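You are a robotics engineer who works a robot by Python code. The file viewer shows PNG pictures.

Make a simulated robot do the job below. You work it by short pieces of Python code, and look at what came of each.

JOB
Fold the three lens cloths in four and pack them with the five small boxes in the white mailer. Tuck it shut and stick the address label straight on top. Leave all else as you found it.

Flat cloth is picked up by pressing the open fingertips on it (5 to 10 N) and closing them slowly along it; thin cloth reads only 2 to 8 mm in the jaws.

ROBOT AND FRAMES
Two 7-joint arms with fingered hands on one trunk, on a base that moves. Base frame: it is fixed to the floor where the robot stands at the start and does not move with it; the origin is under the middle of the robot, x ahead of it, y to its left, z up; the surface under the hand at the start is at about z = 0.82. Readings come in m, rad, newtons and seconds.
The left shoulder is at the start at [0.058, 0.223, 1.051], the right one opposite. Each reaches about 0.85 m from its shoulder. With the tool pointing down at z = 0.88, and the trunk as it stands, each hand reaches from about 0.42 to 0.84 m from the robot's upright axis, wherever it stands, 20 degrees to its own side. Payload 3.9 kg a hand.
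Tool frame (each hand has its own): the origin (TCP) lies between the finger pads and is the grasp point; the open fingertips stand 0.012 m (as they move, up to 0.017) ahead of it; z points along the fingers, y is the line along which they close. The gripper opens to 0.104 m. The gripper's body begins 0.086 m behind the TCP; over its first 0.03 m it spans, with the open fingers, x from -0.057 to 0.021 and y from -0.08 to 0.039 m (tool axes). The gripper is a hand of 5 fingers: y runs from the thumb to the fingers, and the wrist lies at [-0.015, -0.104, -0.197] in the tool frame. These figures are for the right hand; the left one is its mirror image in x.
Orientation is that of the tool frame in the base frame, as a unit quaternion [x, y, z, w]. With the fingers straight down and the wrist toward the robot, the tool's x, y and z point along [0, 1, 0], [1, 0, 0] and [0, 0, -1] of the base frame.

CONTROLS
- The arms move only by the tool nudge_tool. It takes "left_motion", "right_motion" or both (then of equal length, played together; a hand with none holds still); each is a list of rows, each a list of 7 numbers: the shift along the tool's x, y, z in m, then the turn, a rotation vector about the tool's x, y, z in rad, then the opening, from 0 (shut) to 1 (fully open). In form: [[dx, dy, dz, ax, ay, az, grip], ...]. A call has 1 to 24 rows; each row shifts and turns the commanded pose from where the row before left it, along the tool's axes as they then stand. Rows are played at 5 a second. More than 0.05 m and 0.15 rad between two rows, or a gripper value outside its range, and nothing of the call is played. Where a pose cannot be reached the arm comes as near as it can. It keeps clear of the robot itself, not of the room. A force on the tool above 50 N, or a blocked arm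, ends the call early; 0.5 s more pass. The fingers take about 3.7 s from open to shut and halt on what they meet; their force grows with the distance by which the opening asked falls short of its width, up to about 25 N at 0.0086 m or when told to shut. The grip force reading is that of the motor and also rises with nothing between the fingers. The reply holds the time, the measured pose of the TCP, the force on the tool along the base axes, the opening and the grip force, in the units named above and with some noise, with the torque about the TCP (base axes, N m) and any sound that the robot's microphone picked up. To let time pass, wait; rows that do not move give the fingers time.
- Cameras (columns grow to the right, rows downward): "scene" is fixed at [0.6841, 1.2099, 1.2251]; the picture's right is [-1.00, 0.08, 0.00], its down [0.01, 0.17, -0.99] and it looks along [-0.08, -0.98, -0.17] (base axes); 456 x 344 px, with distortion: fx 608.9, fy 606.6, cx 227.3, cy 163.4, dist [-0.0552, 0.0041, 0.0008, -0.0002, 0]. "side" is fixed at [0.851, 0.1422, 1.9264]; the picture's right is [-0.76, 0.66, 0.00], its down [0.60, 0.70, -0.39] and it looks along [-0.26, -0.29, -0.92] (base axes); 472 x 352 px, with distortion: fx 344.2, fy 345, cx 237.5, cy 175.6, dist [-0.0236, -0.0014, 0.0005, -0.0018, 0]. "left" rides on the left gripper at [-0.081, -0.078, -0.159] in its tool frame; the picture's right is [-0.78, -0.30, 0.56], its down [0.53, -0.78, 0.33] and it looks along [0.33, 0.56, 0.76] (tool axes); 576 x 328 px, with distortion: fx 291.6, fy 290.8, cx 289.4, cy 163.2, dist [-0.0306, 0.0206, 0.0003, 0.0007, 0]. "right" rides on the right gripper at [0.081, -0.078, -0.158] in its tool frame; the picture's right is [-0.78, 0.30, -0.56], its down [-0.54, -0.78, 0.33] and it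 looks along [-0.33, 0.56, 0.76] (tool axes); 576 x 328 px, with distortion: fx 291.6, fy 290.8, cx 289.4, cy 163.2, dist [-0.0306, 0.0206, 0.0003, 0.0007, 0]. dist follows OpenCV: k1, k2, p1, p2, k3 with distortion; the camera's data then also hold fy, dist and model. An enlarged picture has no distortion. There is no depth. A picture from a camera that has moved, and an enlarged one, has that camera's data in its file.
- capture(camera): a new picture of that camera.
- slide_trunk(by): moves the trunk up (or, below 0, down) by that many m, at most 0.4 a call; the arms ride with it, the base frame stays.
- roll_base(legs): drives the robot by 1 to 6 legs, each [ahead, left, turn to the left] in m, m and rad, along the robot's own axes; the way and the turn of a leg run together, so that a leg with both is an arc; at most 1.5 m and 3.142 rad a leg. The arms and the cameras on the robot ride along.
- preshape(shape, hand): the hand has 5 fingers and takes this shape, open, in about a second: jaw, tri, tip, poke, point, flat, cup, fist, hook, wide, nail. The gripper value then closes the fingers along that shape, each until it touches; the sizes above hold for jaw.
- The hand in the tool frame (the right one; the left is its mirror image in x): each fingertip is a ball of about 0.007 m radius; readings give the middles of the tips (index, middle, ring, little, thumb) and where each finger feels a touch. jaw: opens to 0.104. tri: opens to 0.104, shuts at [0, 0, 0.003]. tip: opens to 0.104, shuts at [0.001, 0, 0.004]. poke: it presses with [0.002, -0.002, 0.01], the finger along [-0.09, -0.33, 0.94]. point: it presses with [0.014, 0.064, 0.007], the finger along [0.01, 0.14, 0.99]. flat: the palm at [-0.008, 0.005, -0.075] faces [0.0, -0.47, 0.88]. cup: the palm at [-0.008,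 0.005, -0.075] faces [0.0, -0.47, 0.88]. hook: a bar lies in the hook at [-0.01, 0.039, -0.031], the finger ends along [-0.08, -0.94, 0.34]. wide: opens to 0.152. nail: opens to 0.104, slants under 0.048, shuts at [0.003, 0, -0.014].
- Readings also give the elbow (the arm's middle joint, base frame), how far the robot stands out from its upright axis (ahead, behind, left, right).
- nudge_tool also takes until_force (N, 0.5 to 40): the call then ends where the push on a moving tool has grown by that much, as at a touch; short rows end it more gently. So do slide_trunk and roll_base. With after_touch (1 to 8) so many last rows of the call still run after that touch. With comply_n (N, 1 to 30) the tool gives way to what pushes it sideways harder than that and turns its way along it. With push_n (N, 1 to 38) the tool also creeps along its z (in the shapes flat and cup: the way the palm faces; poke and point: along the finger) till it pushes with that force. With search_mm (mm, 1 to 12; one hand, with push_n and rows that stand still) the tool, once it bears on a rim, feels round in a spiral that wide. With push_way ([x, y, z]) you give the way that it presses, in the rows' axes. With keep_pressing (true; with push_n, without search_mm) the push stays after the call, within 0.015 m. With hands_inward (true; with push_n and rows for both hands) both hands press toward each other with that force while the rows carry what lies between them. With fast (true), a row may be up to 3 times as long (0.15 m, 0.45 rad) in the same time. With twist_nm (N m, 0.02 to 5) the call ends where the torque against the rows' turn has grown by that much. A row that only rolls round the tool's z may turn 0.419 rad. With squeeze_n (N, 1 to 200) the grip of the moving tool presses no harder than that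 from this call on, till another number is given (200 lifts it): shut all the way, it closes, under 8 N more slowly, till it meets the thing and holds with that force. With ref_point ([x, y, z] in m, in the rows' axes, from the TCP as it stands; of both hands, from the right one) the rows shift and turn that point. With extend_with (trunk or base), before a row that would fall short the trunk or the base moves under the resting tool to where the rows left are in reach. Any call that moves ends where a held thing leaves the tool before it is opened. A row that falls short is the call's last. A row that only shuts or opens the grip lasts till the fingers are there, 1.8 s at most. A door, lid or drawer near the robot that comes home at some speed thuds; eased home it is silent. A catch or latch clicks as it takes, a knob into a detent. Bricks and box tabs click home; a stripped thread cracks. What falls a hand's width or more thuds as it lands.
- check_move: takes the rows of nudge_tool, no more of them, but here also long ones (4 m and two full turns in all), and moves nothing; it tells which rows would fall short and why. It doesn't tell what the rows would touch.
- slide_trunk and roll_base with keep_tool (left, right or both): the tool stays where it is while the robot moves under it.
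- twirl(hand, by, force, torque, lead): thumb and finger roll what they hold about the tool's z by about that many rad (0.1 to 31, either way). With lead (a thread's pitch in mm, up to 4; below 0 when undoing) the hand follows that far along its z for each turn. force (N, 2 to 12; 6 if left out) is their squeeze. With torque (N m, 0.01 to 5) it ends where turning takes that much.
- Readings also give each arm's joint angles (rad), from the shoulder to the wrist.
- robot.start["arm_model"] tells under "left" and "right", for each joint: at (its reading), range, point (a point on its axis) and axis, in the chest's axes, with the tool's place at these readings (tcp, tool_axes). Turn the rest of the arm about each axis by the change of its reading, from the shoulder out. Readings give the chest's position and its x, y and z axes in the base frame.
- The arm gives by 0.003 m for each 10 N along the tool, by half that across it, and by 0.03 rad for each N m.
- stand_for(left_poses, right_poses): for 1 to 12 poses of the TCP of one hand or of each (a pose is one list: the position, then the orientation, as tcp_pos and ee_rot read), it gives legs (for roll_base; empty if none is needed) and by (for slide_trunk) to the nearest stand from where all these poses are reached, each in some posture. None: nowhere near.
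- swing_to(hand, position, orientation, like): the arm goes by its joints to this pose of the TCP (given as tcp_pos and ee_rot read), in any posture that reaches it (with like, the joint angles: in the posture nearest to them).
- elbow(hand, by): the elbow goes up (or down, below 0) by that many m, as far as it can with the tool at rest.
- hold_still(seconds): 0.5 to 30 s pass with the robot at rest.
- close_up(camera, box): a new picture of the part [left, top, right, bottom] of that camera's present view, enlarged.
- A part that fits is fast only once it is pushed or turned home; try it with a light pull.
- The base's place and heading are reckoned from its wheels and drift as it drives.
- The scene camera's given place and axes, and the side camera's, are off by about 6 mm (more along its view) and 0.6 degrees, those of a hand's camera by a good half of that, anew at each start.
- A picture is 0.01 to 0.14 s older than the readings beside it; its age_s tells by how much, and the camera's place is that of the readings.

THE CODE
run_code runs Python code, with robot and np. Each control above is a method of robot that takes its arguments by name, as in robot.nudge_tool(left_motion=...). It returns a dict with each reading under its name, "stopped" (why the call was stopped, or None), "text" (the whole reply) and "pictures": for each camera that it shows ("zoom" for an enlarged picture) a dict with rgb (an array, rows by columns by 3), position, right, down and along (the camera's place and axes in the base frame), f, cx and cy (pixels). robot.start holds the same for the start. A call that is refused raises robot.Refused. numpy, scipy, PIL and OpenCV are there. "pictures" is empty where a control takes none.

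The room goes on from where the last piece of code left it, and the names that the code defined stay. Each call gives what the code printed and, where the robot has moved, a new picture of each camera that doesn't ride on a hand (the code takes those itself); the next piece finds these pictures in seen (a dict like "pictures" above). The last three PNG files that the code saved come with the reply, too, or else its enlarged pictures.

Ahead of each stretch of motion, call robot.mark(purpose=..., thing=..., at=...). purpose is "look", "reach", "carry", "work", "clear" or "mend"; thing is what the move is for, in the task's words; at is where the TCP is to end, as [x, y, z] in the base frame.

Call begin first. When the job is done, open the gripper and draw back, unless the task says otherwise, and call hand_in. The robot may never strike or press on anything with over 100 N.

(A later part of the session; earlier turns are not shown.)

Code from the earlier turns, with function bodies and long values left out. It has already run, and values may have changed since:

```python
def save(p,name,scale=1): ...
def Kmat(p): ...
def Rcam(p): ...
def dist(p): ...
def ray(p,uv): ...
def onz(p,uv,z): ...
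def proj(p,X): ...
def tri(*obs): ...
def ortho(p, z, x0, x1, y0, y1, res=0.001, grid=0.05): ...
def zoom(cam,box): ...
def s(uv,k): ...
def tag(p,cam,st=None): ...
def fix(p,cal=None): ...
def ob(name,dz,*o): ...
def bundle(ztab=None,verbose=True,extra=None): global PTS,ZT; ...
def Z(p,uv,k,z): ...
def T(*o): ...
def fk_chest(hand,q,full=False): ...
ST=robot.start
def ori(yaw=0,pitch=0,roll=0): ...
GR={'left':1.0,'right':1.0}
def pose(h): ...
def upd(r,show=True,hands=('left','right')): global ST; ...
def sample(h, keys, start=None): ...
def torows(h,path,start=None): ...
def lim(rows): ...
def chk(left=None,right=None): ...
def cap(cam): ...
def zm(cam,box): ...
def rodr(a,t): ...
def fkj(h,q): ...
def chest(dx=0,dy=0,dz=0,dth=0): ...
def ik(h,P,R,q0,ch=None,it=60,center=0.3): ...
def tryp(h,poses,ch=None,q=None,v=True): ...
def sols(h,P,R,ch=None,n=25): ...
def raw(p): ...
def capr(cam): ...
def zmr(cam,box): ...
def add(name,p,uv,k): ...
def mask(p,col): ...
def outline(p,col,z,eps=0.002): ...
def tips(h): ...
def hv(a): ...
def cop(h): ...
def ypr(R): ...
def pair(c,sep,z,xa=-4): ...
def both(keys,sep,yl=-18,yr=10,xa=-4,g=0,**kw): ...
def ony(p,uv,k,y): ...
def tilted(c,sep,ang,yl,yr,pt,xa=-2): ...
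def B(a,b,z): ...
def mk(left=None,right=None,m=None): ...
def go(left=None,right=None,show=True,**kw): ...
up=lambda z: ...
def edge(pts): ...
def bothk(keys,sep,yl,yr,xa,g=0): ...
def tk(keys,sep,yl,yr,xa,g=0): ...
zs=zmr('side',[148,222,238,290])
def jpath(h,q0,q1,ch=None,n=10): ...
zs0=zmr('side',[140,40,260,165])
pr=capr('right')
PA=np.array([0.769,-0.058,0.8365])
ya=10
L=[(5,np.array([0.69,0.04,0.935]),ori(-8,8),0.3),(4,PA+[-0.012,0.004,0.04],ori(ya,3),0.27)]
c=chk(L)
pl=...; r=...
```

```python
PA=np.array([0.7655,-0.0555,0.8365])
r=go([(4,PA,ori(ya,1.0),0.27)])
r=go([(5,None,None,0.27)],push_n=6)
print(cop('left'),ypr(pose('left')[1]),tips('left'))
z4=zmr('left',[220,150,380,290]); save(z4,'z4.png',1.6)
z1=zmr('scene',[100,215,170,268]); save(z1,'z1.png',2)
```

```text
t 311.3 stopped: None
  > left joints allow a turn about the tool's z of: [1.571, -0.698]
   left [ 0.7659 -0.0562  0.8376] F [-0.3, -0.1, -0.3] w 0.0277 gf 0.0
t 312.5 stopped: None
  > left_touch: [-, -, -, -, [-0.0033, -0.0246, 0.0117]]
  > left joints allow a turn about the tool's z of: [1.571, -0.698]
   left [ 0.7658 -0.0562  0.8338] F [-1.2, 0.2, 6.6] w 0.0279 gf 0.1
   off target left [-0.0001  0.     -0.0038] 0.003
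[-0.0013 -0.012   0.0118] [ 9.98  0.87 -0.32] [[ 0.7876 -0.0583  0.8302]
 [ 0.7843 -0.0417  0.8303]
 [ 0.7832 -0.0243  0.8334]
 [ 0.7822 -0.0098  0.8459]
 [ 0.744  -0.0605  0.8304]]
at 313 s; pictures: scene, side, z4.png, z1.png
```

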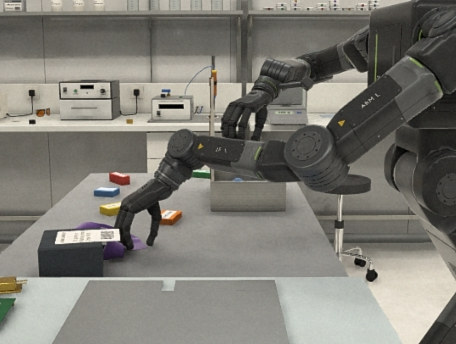

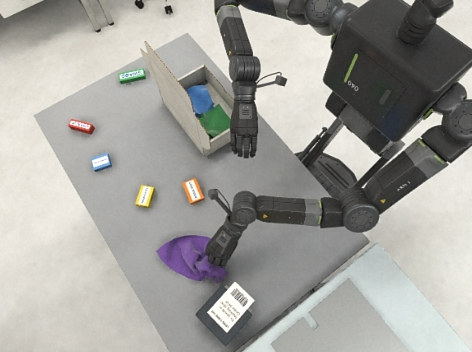

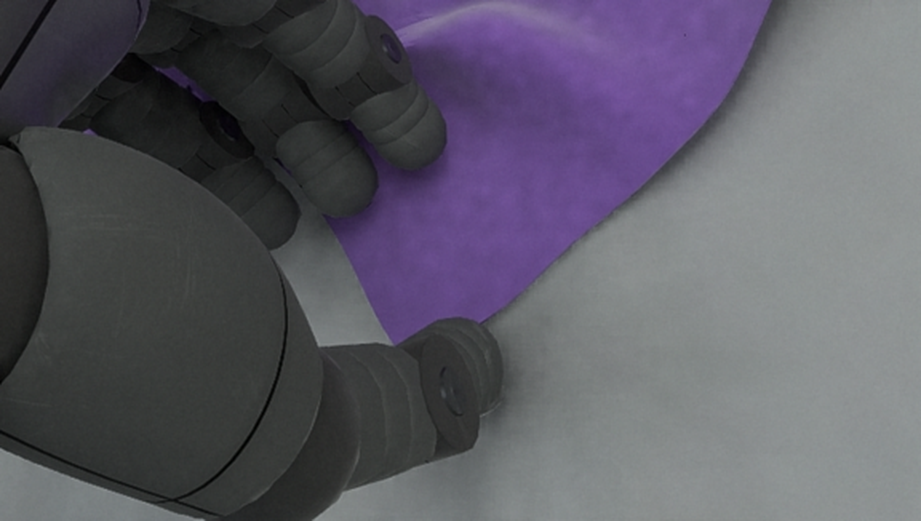

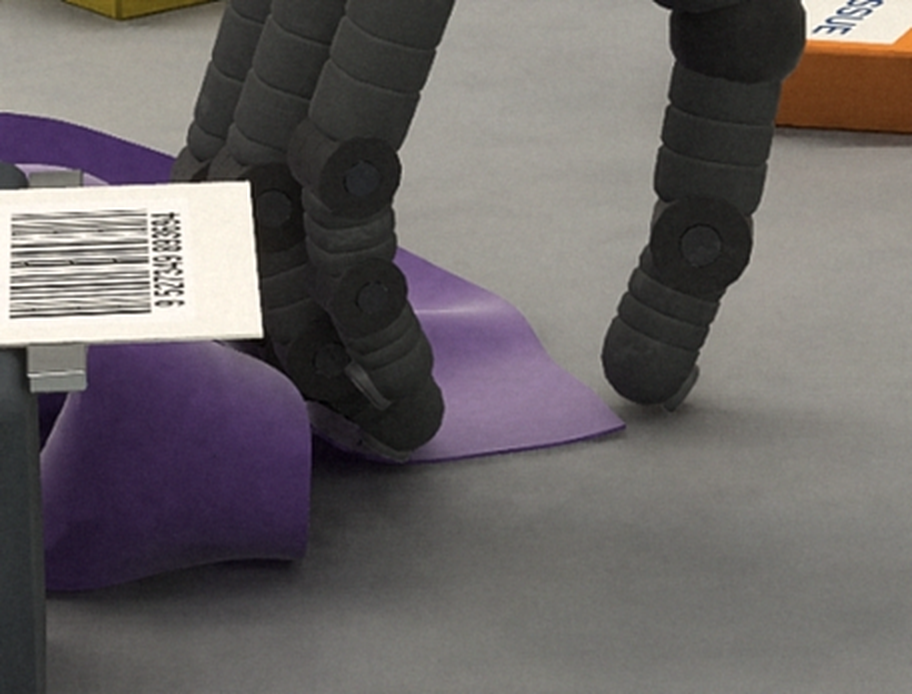

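```python
robot.mark(purpose='work',thing='purple lens cloth',at=[0.766,-0.056,0.833])
r=go([(8,None,ori(ya,2.0),0.0),(2,None,None,0)],push_n=6)
print(cop('left'),ypr(pose('left')[1]),ST['left_fingertips'])
z4=zmr('left',[220,150,380,290]); save(z4,'z4.png',1.6)
z1=zmr('scene',[100,215,170,268]); save(z1,'z1.png',2)
```

```text
t 315.1 stopped: None
  > left joints allow a turn about the tool's z of: [1.571, -0.698]
   left [ 0.7669 -0.0567  0.8326] F [-0.9, 0.1, 6.8] w 0.0076 gf 14.1
[-0.0057  0.0225  0.0129] [ 9.98  2.26 -0.2 ] [[-0.0062, 0.0105, 0.0028], [0.0106, 0.0068, 0.0026], [0.028, 0.0061, 0.0004], [0.0431, 0.0093, -0.0121], [-0.0019, -0.0018, 0.0001]]
at 315 s; pictures: scene, side, z4.png, z1.png
```

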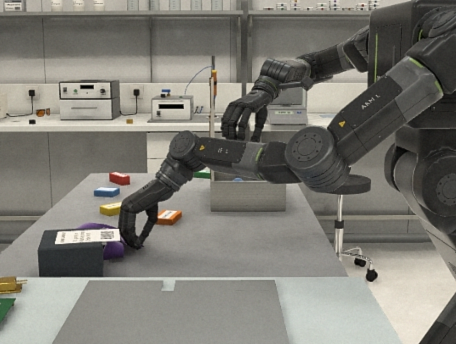

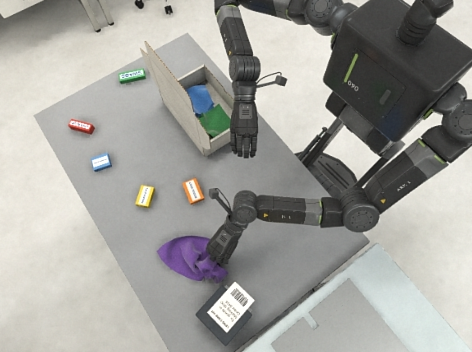

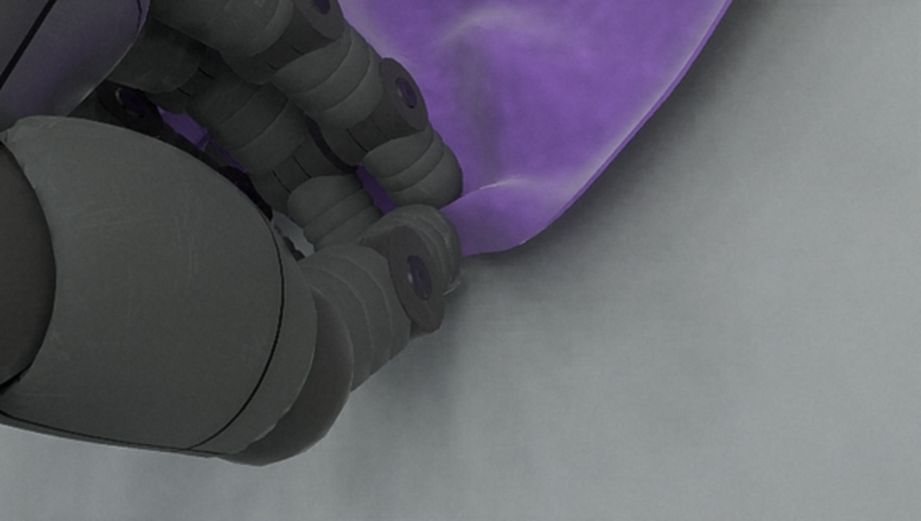

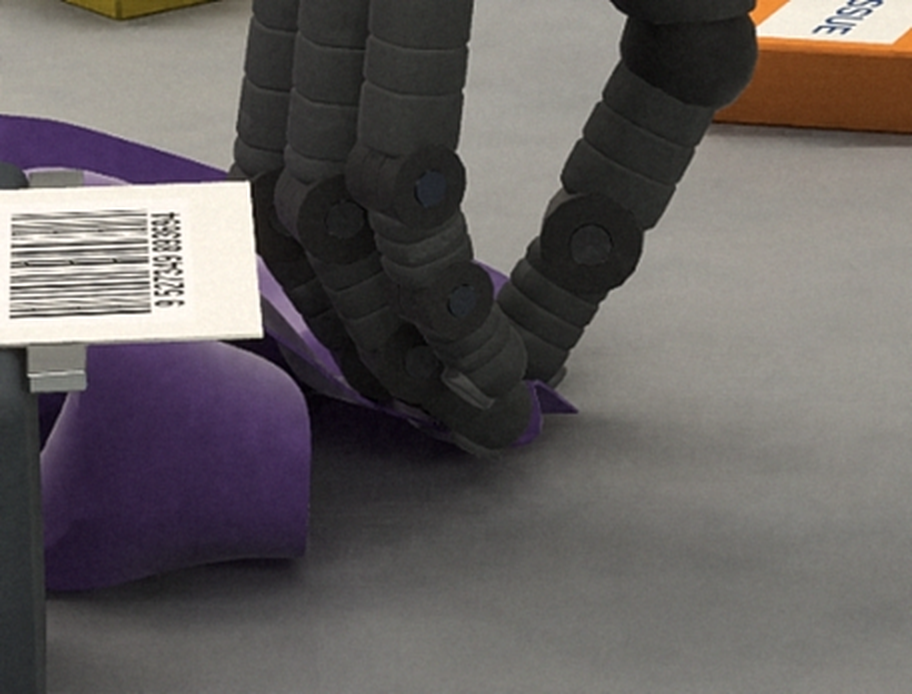

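```python
robot.mark(purpose='carry',thing='purple lens cloth',at=[0.48,0.03,0.848])
r=go([(2,np.array([0.764,-0.057,0.846]),ori(ya,4),0),(5,np.array([0.655,-0.03,0.85]),ori(6,10),0)])
pl=capr('left'); save(pl,'l.png',2)
zs=zmr('side',[160,195,280,290]); save(zs,'z1.png',2)
```

```text
t 316.7 stopped: stopped in row 6 (left hand): the held thing left the tool; the commanded pose is now the measured one
  > left joints allow a turn about the tool's z of: [2.443, -1.047]
  > stopped in row 6 (left hand): the held thing left the tool; the commanded pose is now the measured one
   left [ 0.7088 -0.0432  0.846 ] F [-0.2, 0.2, -0.2] w 0.0 gf 3.3
   off target left [ 0.0538 -0.0132 -0.004 ] 0.048
at 317 s; pictures: scene, side, l.png, z1.png
```

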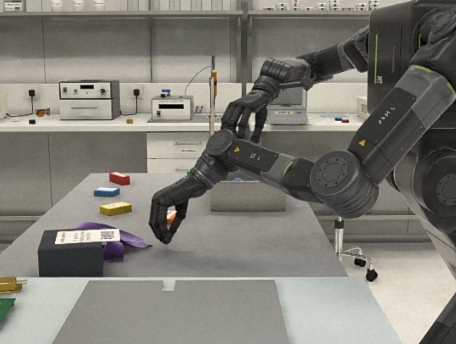

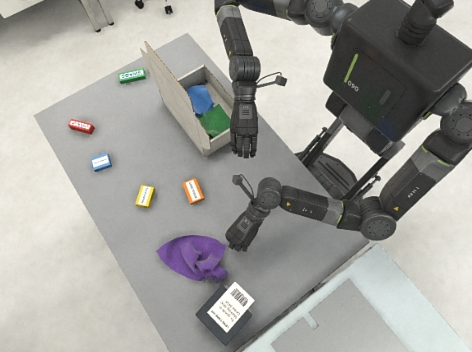

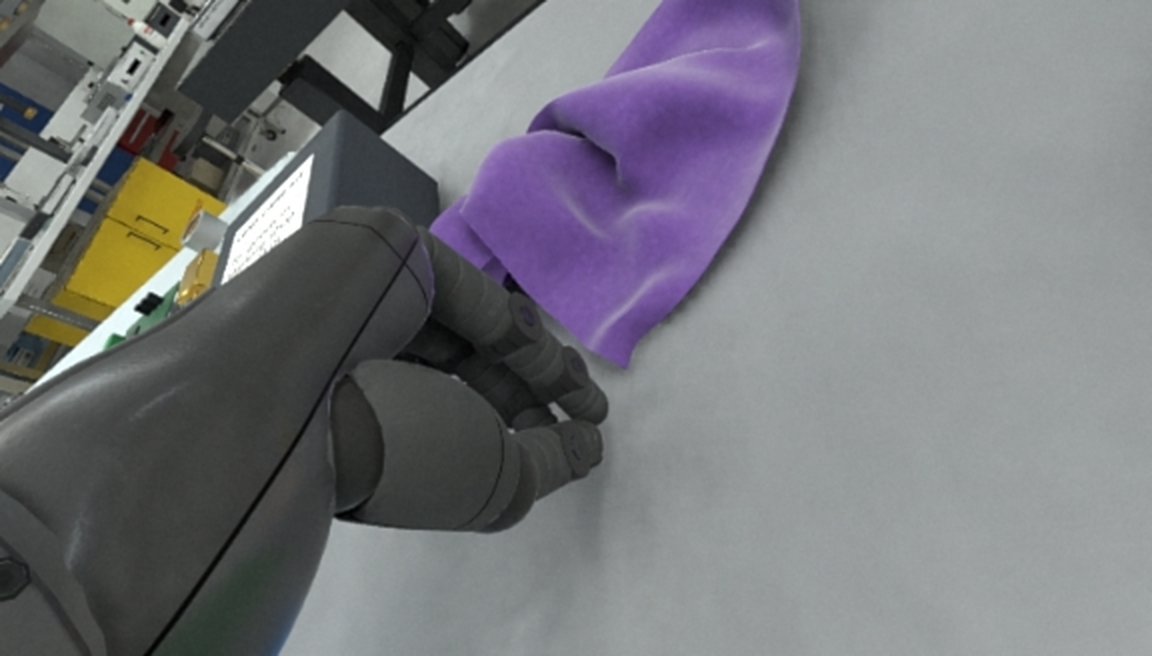

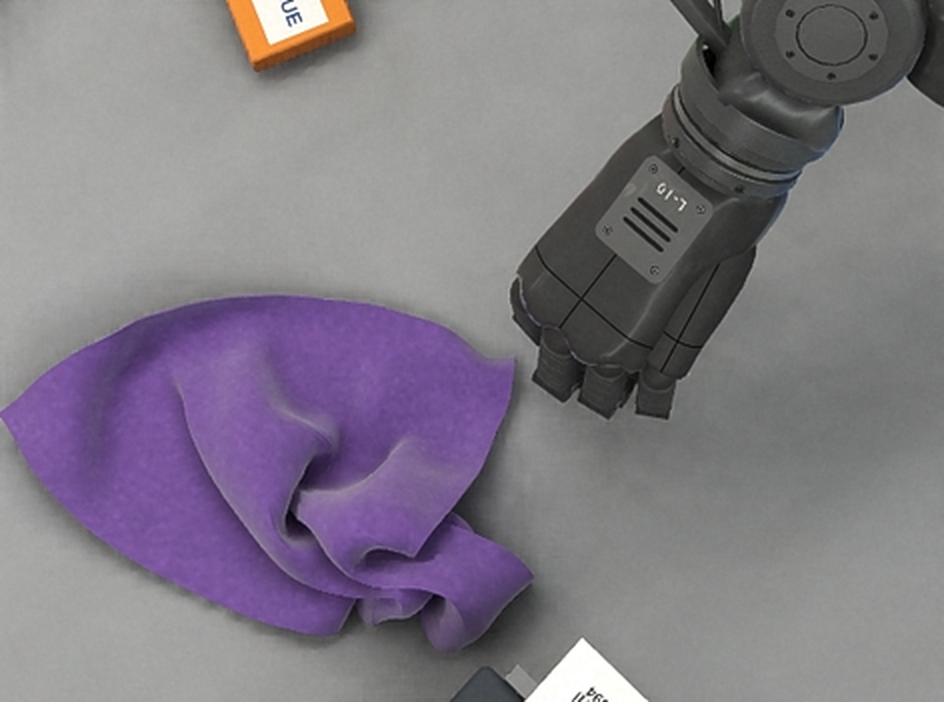

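```python
z1=zmr('scene',[105,218,165,263]); save(z1,'z1.png',2)
z4=zmr('left',[260,100,380,200]); save(z4,'z4.png',1.8)
zs=zmr('side',[195,225,245,265]); 
save(ortho(fix(zs),0.824,0.70,0.86,-0.16,0.02,0.00025,0.02),'o.png')
```

```text
at 317 s; pictures: z1.png, z4.png, o.png
```

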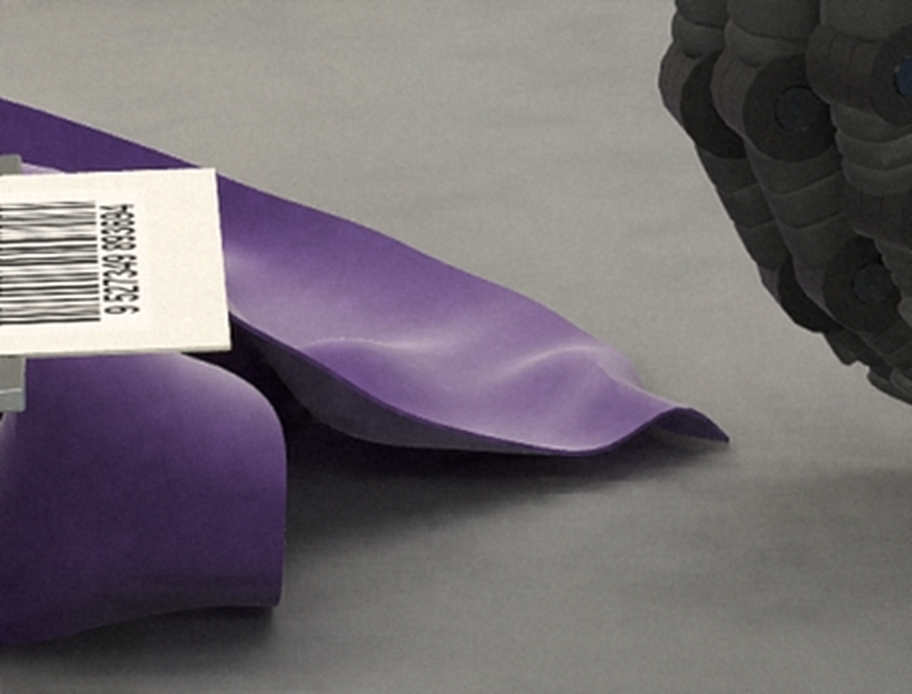

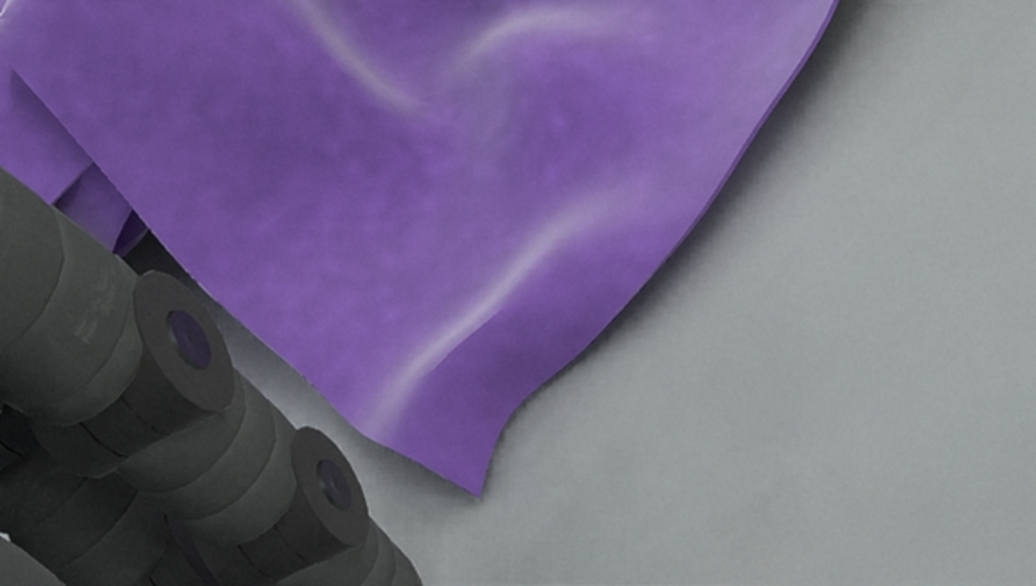

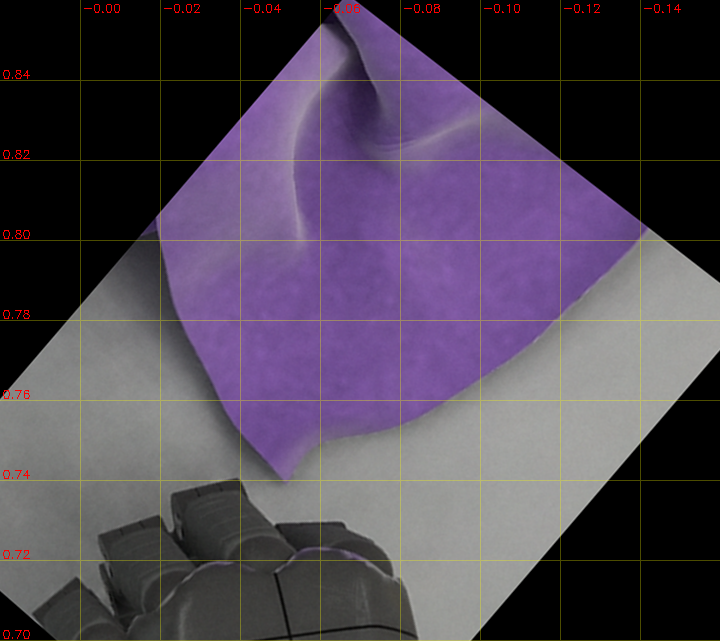

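```python
robot.mark(purpose='mend',thing='purple lens cloth',at=[0.771,-0.06,0.833])
ya=14; PA=np.array([0.7715,-0.0595,0.8365])
r=go([(3,np.array([0.735,-0.05,0.872]),ori(12,6),0.3),(2,PA+up(0.03),ori(ya,2),0.38),(3,PA,ori(ya,1.0),0.38)])
r=go([(5,None,None,0.38)],push_n=7)
print(cop('left'),ypr(pose('left')[1]),tips('left'))
z4=zmr('left',[220,150,380,290]); save(z4,'z4.png',1.6)
z1=zmr('scene',[100,215,170,268]); save(z1,'z1.png',2)
```

```text
t 318.8 stopped: None
  > left joints allow a turn about the tool's z of: [1.571, -0.524]
   left [ 0.7717 -0.059   0.8364] F [-0.7, -0.1, -0.3] w 0.0372 gf 0.1
t 320.0 stopped: None
  > left_touch: [-, -, -, -, [-0.0023, -0.0306, 0.0119]]
  > left joints allow a turn about the tool's z of: [1.571, -0.524]
   left [ 0.7721 -0.0595  0.8333] F [-0.7, 0.7, 6.6] w 0.04 gf 0.0
   off target left [ 0.0004 -0.0005 -0.0031] 0.004
[-0.0052 -0.0158  0.0118] [14.22  0.82  0.06] [[ 0.7997 -0.0591  0.8301]
 [ 0.7955 -0.0424  0.8295]
 [ 0.7919 -0.0264  0.8342]
 [ 0.7886 -0.0114  0.8464]
 [ 0.7449 -0.0647  0.8298]]
at 320 s; pictures: scene, side, z4.png, z1.png
```

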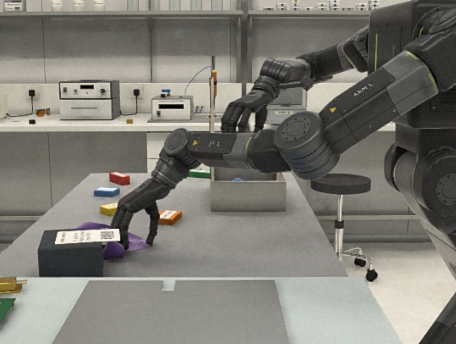

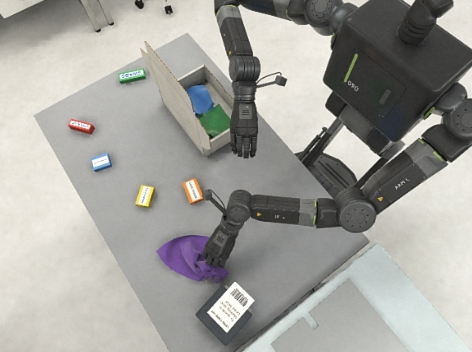

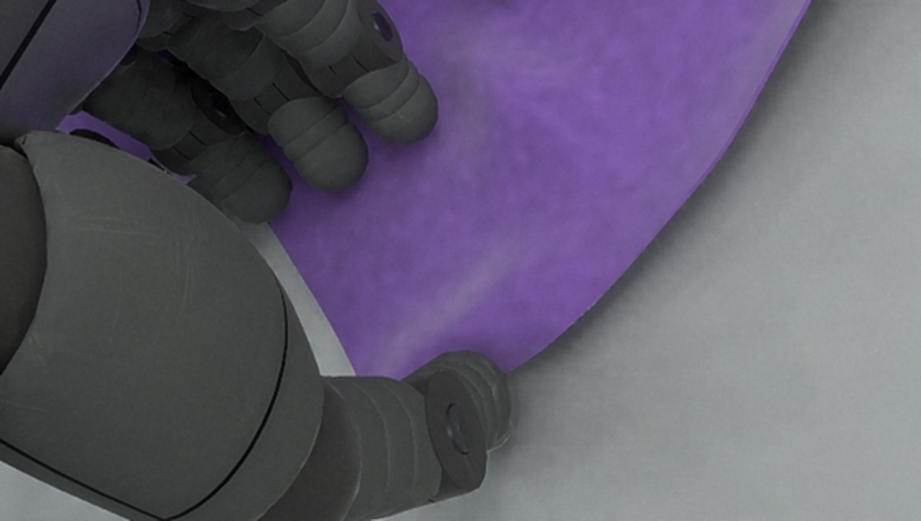

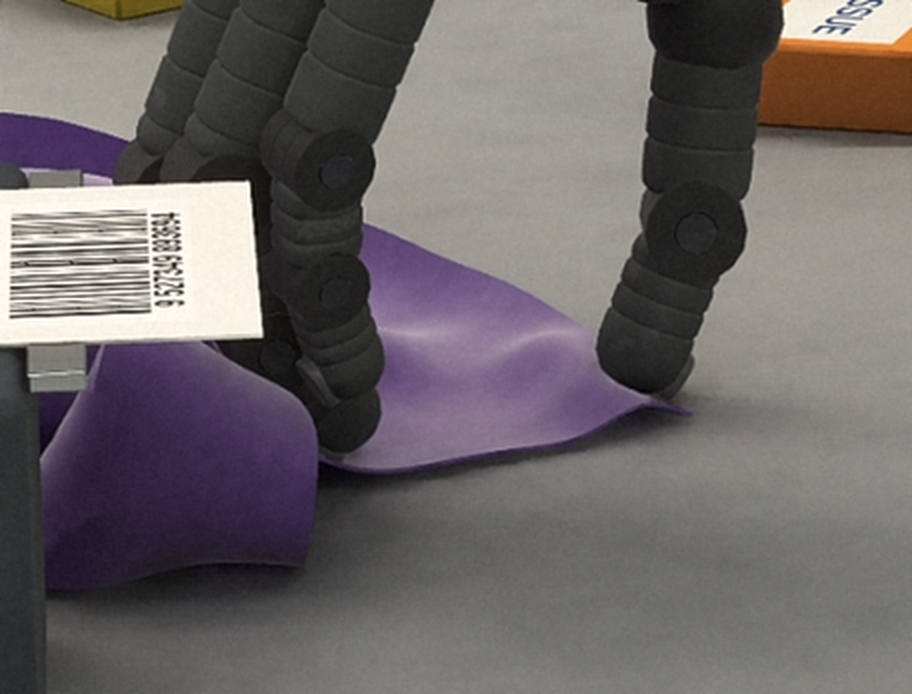

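```python
r=go([(9,None,ori(ya,2.8),0.0),(2,None,None,0)],push_n=7)
print(cop('left'),ypr(pose('left')[1]),ST['left_fingertips'])
z4=zmr('left',[220,150,380,290]); save(z4,'z4.png',1.6)
z1=zmr('scene',[100,215,170,268]); save(z1,'z1.png',2)
```

```text
t 322.8 stopped: None
  > left joints allow a turn about the tool's z of: [1.571, -0.524]
   left [ 0.7731 -0.0597  0.8315] F [0.3, 1.2, 8.6] w 0.009 gf 13.7
   off target left [ 0.001  -0.0002 -0.0018] 0.009
[-0.0136  0.0182  0.0131] [14.07  3.24 -0.24] [[-0.0064, 0.0082, 0.0026], [0.0108, 0.0071, 0.0022], [0.0279, 0.006, -0.0003], [0.0432, 0.0078, -0.0121], [-0.0009, -0.0006, -0.0012]]
at 323 s; pictures: scene, side, z4.png, z1.png
```

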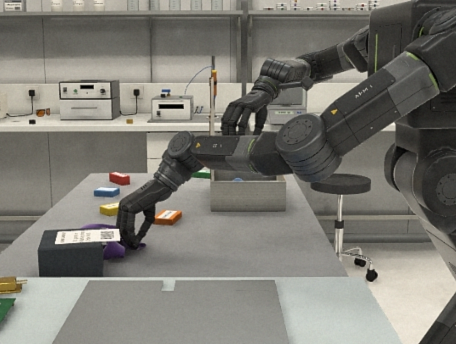

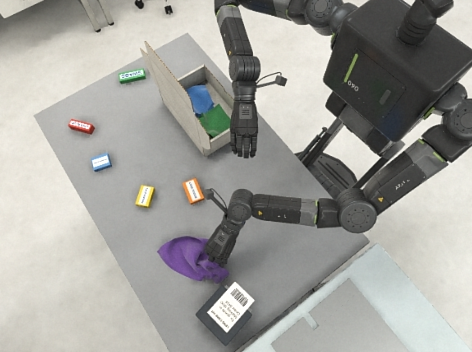

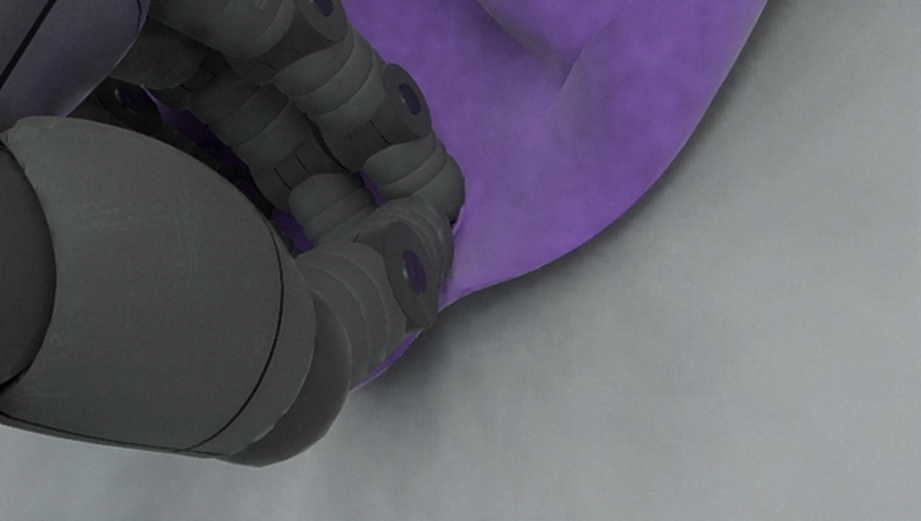

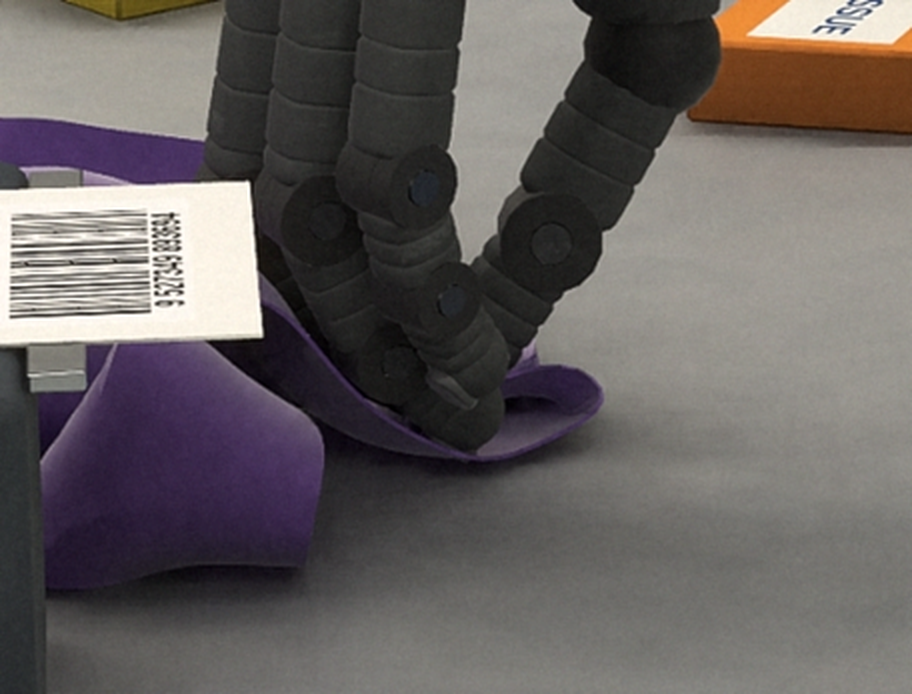

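```python
p=pose('left')[0]
r=go([(2,np.r_[p[:2],0.838],ori(ya,3),0),(3,np.r_[p[0]-0.005,p[1],0.862],ori(ya,3),0)])
print(ST['left_fingertips'])
z4=zmr('left',[220,150,380,290]); save(z4,'z4.png',1.6)
z1=zmr('scene',[100,205,180,265]); save(z1,'z1.png',2)
```

```text
t 324.1 stopped: stopped in row 5 (left hand): the held thing left the tool; the commanded pose is now the measured one
  > left joints allow a turn about the tool's z of: [1.745, -0.698]
  > stopped in row 5 (left hand): the held thing left the tool; the commanded pose is now the measured one
   left [ 0.7681 -0.0587  0.8548] F [-0.4, -0.1, -0.5] w 0.0 gf 4.6
   off target left [ 0.      0.001  -0.0072] 0.005
[[-0.0061, 0.0063, 0.0041], [0.0115, 0.0056, 0.004], [0.0283, 0.0011, 0.0013], [0.0429, 0.004, -0.0122], [0.0, -0.0037, 0.002]]
at 324 s; pictures: scene, side, z4.png, z1.png
```

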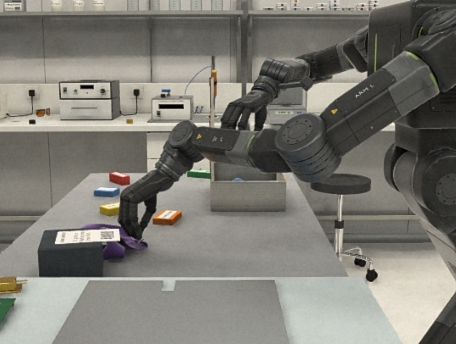

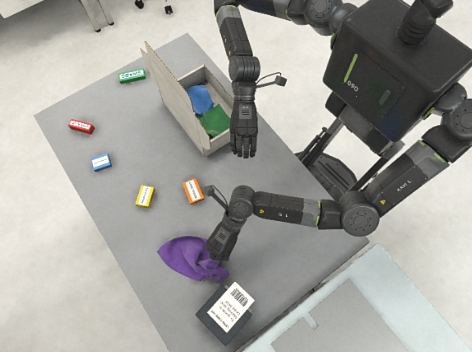

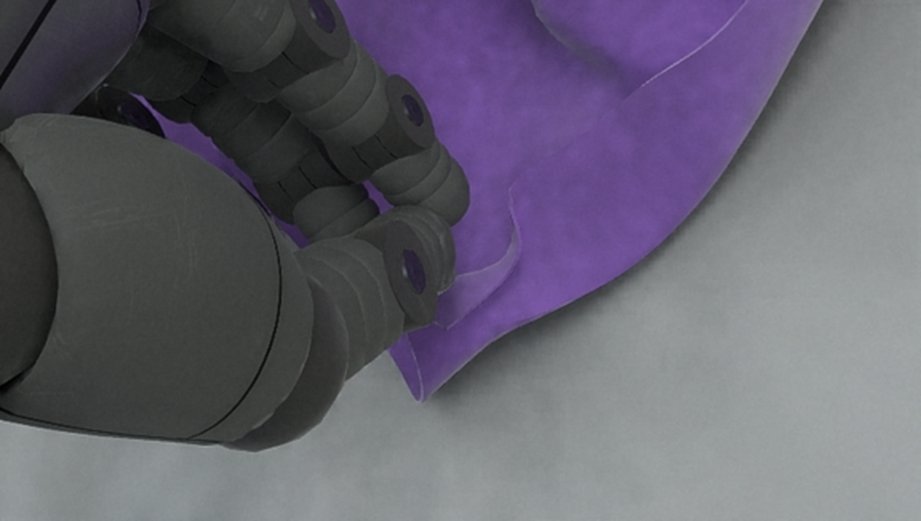

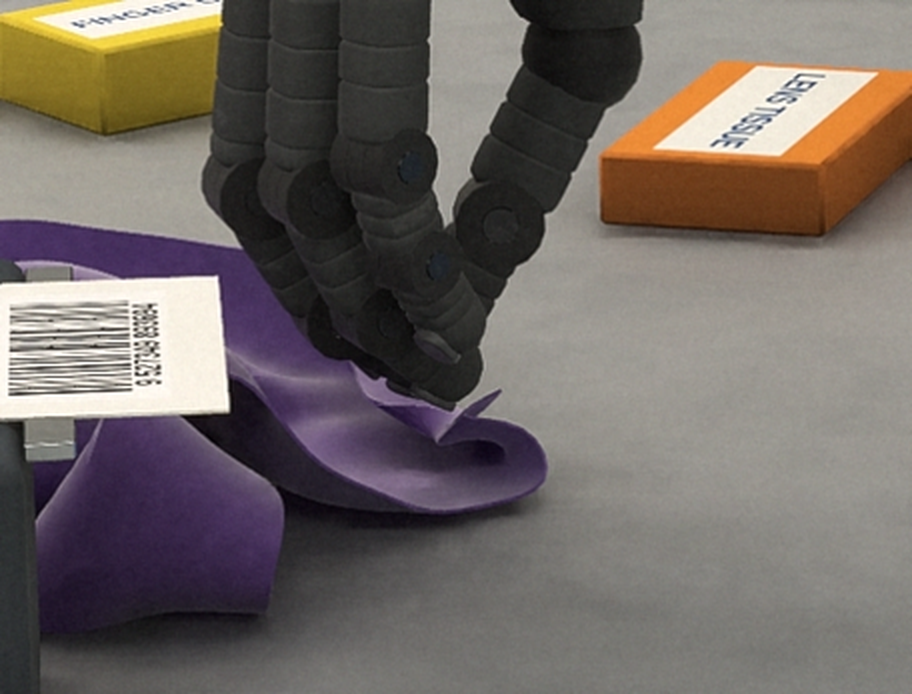

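```python
GR['left']=0.0
r=go([(4,np.array([0.765,-0.058,0.872]),ori(ya,3),0.42)])
z4=zmr('left',[240,150,400,290]); save(z4,'z4.png',1.8)
z1=zmr('scene',[110,220,165,262]); save(z1,'z1.png',2)
zs=zmr('side',[195,228,240,264]); save(zs,'z2.png',2)
```

```text
t 325.5 stopped: None
  > left joints allow a turn about the tool's z of: [1.745, -0.698]
   left [ 0.7653 -0.0572  0.8718] F [-0.5, -0.2, -0.2] w 0.0405 gf 0.1
at 325 s; pictures: scene, side, z4.png, z1.png, z2.png
```

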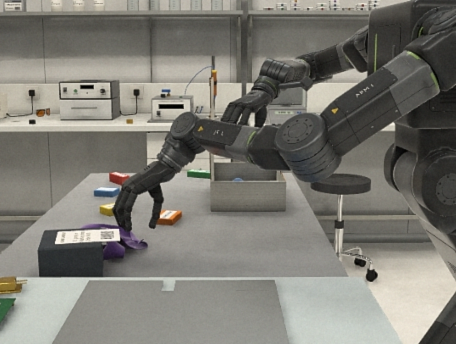

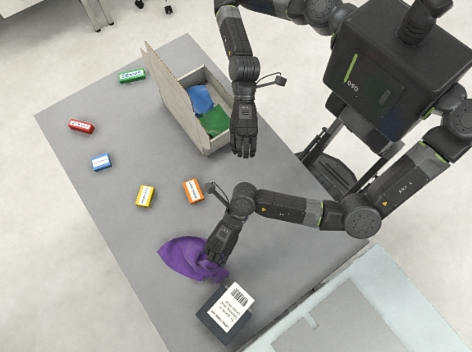

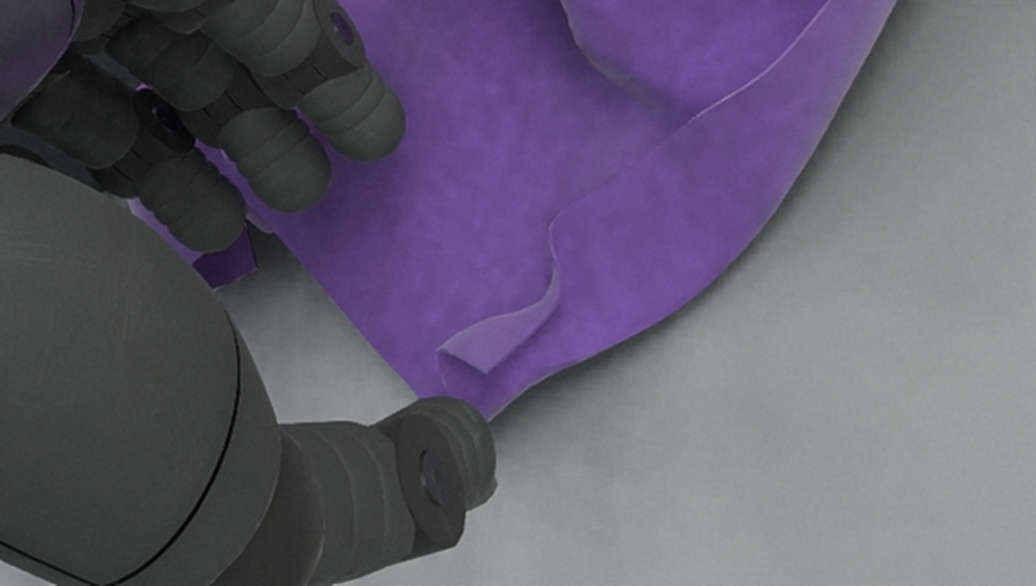

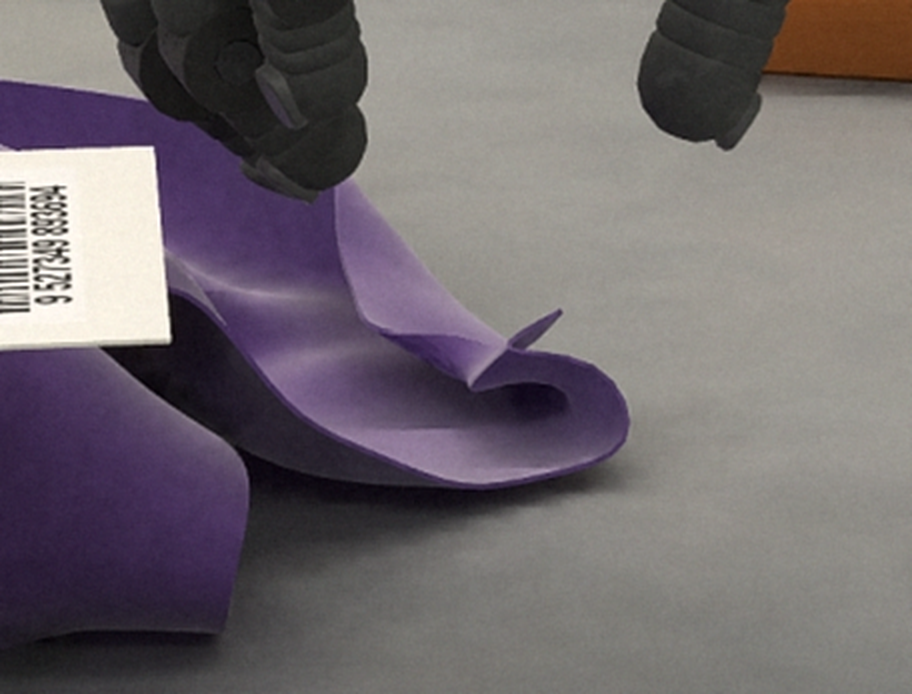

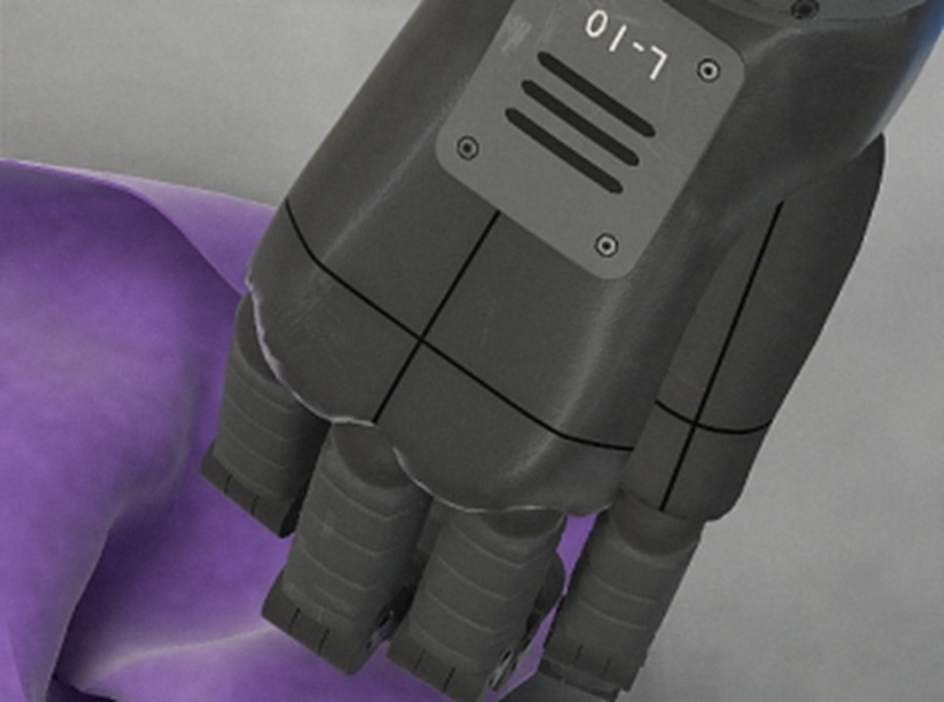

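```python
def Tw(o1,o2,off=np.array([-0.002,0.002,0])):
    # o1 hand camera (odometry frame), o2 fixed camera (world) shifted into the odometry frame
    p2=fix(o2[0]); p2['position']=np.array(p2['position'])+off
    return tri((fix(o1[0]),s(o1[1],o1[2])),(p2,s(o2[1],o2[2])))
print('S fold',Tw((z4,(438,349),1.8),(z1,(472,386),2)))
print('tip',Tw((z4,(487,373),1.8),(z1,(562,311),2)))
print('edge1',Tw((z4,(553,225),1.8),(z1,(362,318),2)),Tw((z4,(558,280),1.8),(z1,(385,333),2)))
print('edge2',Tw((z4,(700,115),1.8),(z1,(340,250),2)),Tw((z4,(800,40),1.8),(z1,(336,195),2)))
for uv in [(490,418),(580,360),(670,315)]: print('nose',Z(z4,uv,1.8,0.828))
```

```text
S fold (array([ 0.7656, -0.0374,  0.8301]), [0.0005, 0.0005])
tip (array([ 0.7558, -0.0509,  0.836 ]), [0.0007, 0.0007])
edge1 (array([ 0.782 , -0.0655,  0.831 ]), [0.0, 0.0]) (array([ 0.7758, -0.0633,  0.8285]), [0.0033, 0.0033])
edge2 (array([ 0.79  , -0.0977,  0.832 ]), [0.003, 0.003]) (array([ 0.7938, -0.1182,  0.8347]), [0.0051, 0.0051])
nose [ 0.7508 -0.0459  0.828 ]
nose [ 0.7572 -0.0654  0.828 ]
nose [ 0.761  -0.0835  0.828 ]
at 325 s; pictures: none, as the robot has not moved
```

```python
robot.mark(purpose='carry',thing='purple lens cloth',at=[0.545,0.10,0.836])
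Rp=ori(ya,-4)
drag=[(3,np.array([0.70,-0.05,0.836]),ori(12,-4),0.55),(7,np.array([0.545,0.095,0.836]),ori(0,-4),0.55)]
c=chk([(4,np.array([0.763,-0.0625,0.841]),Rp,0.55)]+drag)
if 'every row is in reach' in c['text']:
    r=go([(4,np.array([0.763,-0.0625,0.841]),Rp,0.55)])
    r=go([(3,None,None,0.55)],push_n=4)
    z0=pose('left')[0][2]; print(cop('left'))
    r=go([(n,np.r_[p[:2],z0],R,g) for n,p,R,g in drag],push_n=4)
    zs=zmr('side',[205,195,335,293]); save(zs,'z2.png',2)
    save(ortho(fix(zs),0.83,0.48,0.80,-0.12,0.26,0.0005),'o.png')
    print(ST['left_joint angles'])
```

```text
rows left 14 max step 0.038 turn 0.031
every row is in reach
left fingertips at the last pose, as now bent (base frame): [[0.572, 0.089, 0.83], [0.572, 0.106, 0.829], [0.573, 0.122, 0.833], [0.576, 0.138, 0.845], [0.515, 0.095, 0.835]]
t 327.4 stopped: None
  > left joints allow a turn about the tool's z of: [1.396, -0.524]
   left [ 0.7628 -0.062   0.841 ] F [-0.3, -0.2, -0.2] w 0.0552 gf 0.1
t 328.6 stopped: None
  > left joints allow a turn about the tool's z of: [1.396, -0.524]
   left [ 0.7621 -0.0625  0.8361] F [0.1, -0.1, 1.8] w 0.0553 gf 0.1
   off target left [-0.0007 -0.0005 -0.0049] 0.002
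[0.0103 0.0541 0.0082]
t 331.1 stopped: None
  > left joints allow a turn about the tool's z of: [4.189, -0.873]
   left [0.5434 0.0961 0.8365] F [-0.1, 0.1, 1.5] w 0.0559 gf 0.1
[0.517, 0.737, -1.1, 2.103, 0.251, -1.414, 1.175]
at 331 s; pictures: scene, side, z2.png, o.png
```

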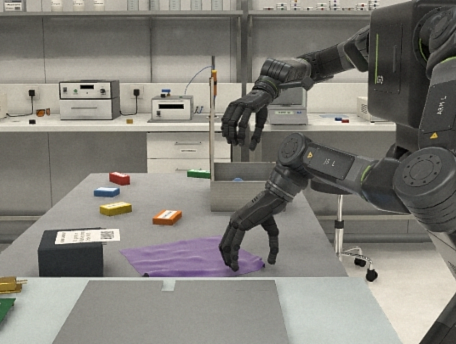

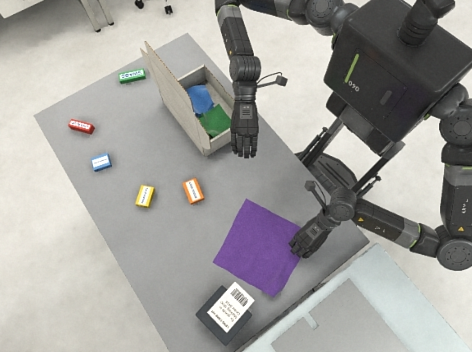

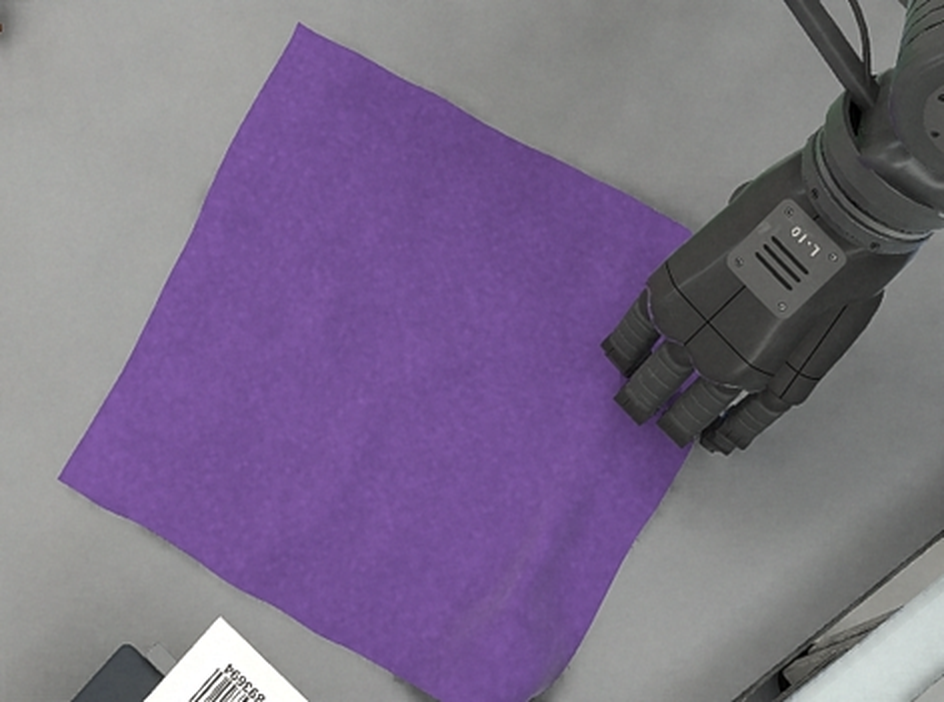

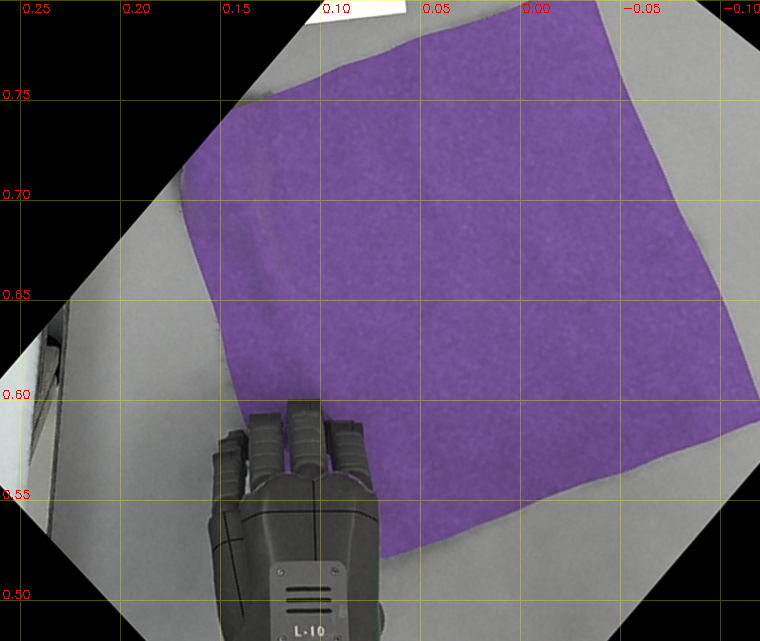

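```python
zs=zmr('side',[200,190,330,320]); 
save(ortho(fix(zs),0.822,0.46,0.84,-0.16,0.26,0.0005),'o.png')
z1=zmr('scene',[110,220,280,290]); save(z1,'z1.png',2.4)
z2=zmr('side',[250,275,295,310]); save(z2,'z2.png',1.6)
print(outline(zs,'purple',0.822))
```

```text
[[ 0.5892 -0.125 ]
 [ 0.6427 -0.1053]
 [ 0.7552 -0.0531]
 [ 0.8097 -0.0334]
 [ 0.7925  0.0084]
 [ 0.7674  0.086 ]
 [ 0.7326  0.17  ]
 [ 0.6885  0.168 ]
 [ 0.6402  0.1509]
 [ 0.5842  0.1354]
 [ 0.5912  0.1324]
 [ 0.591   0.1187]
 [ 0.5633  0.1176]
 [ 0.5635  0.1127]
 [ 0.573   0.1156]
 [ 0.5981  0.1142]
 [ 0.5988  0.1012]
 [ 0.5869  0.0958]
 [ 0.5882  0.0868]
 [ 0.5851  0.0784]
 [ 0.544   0.0688]
 [ 0.5198  0.0684]
 [ 0.526   0.0433]
 [ 0.5517 -0.0172]
 [ 0.5612 -0.0508]]
at 331 s; pictures: o.png, z1.png, z2.png
```

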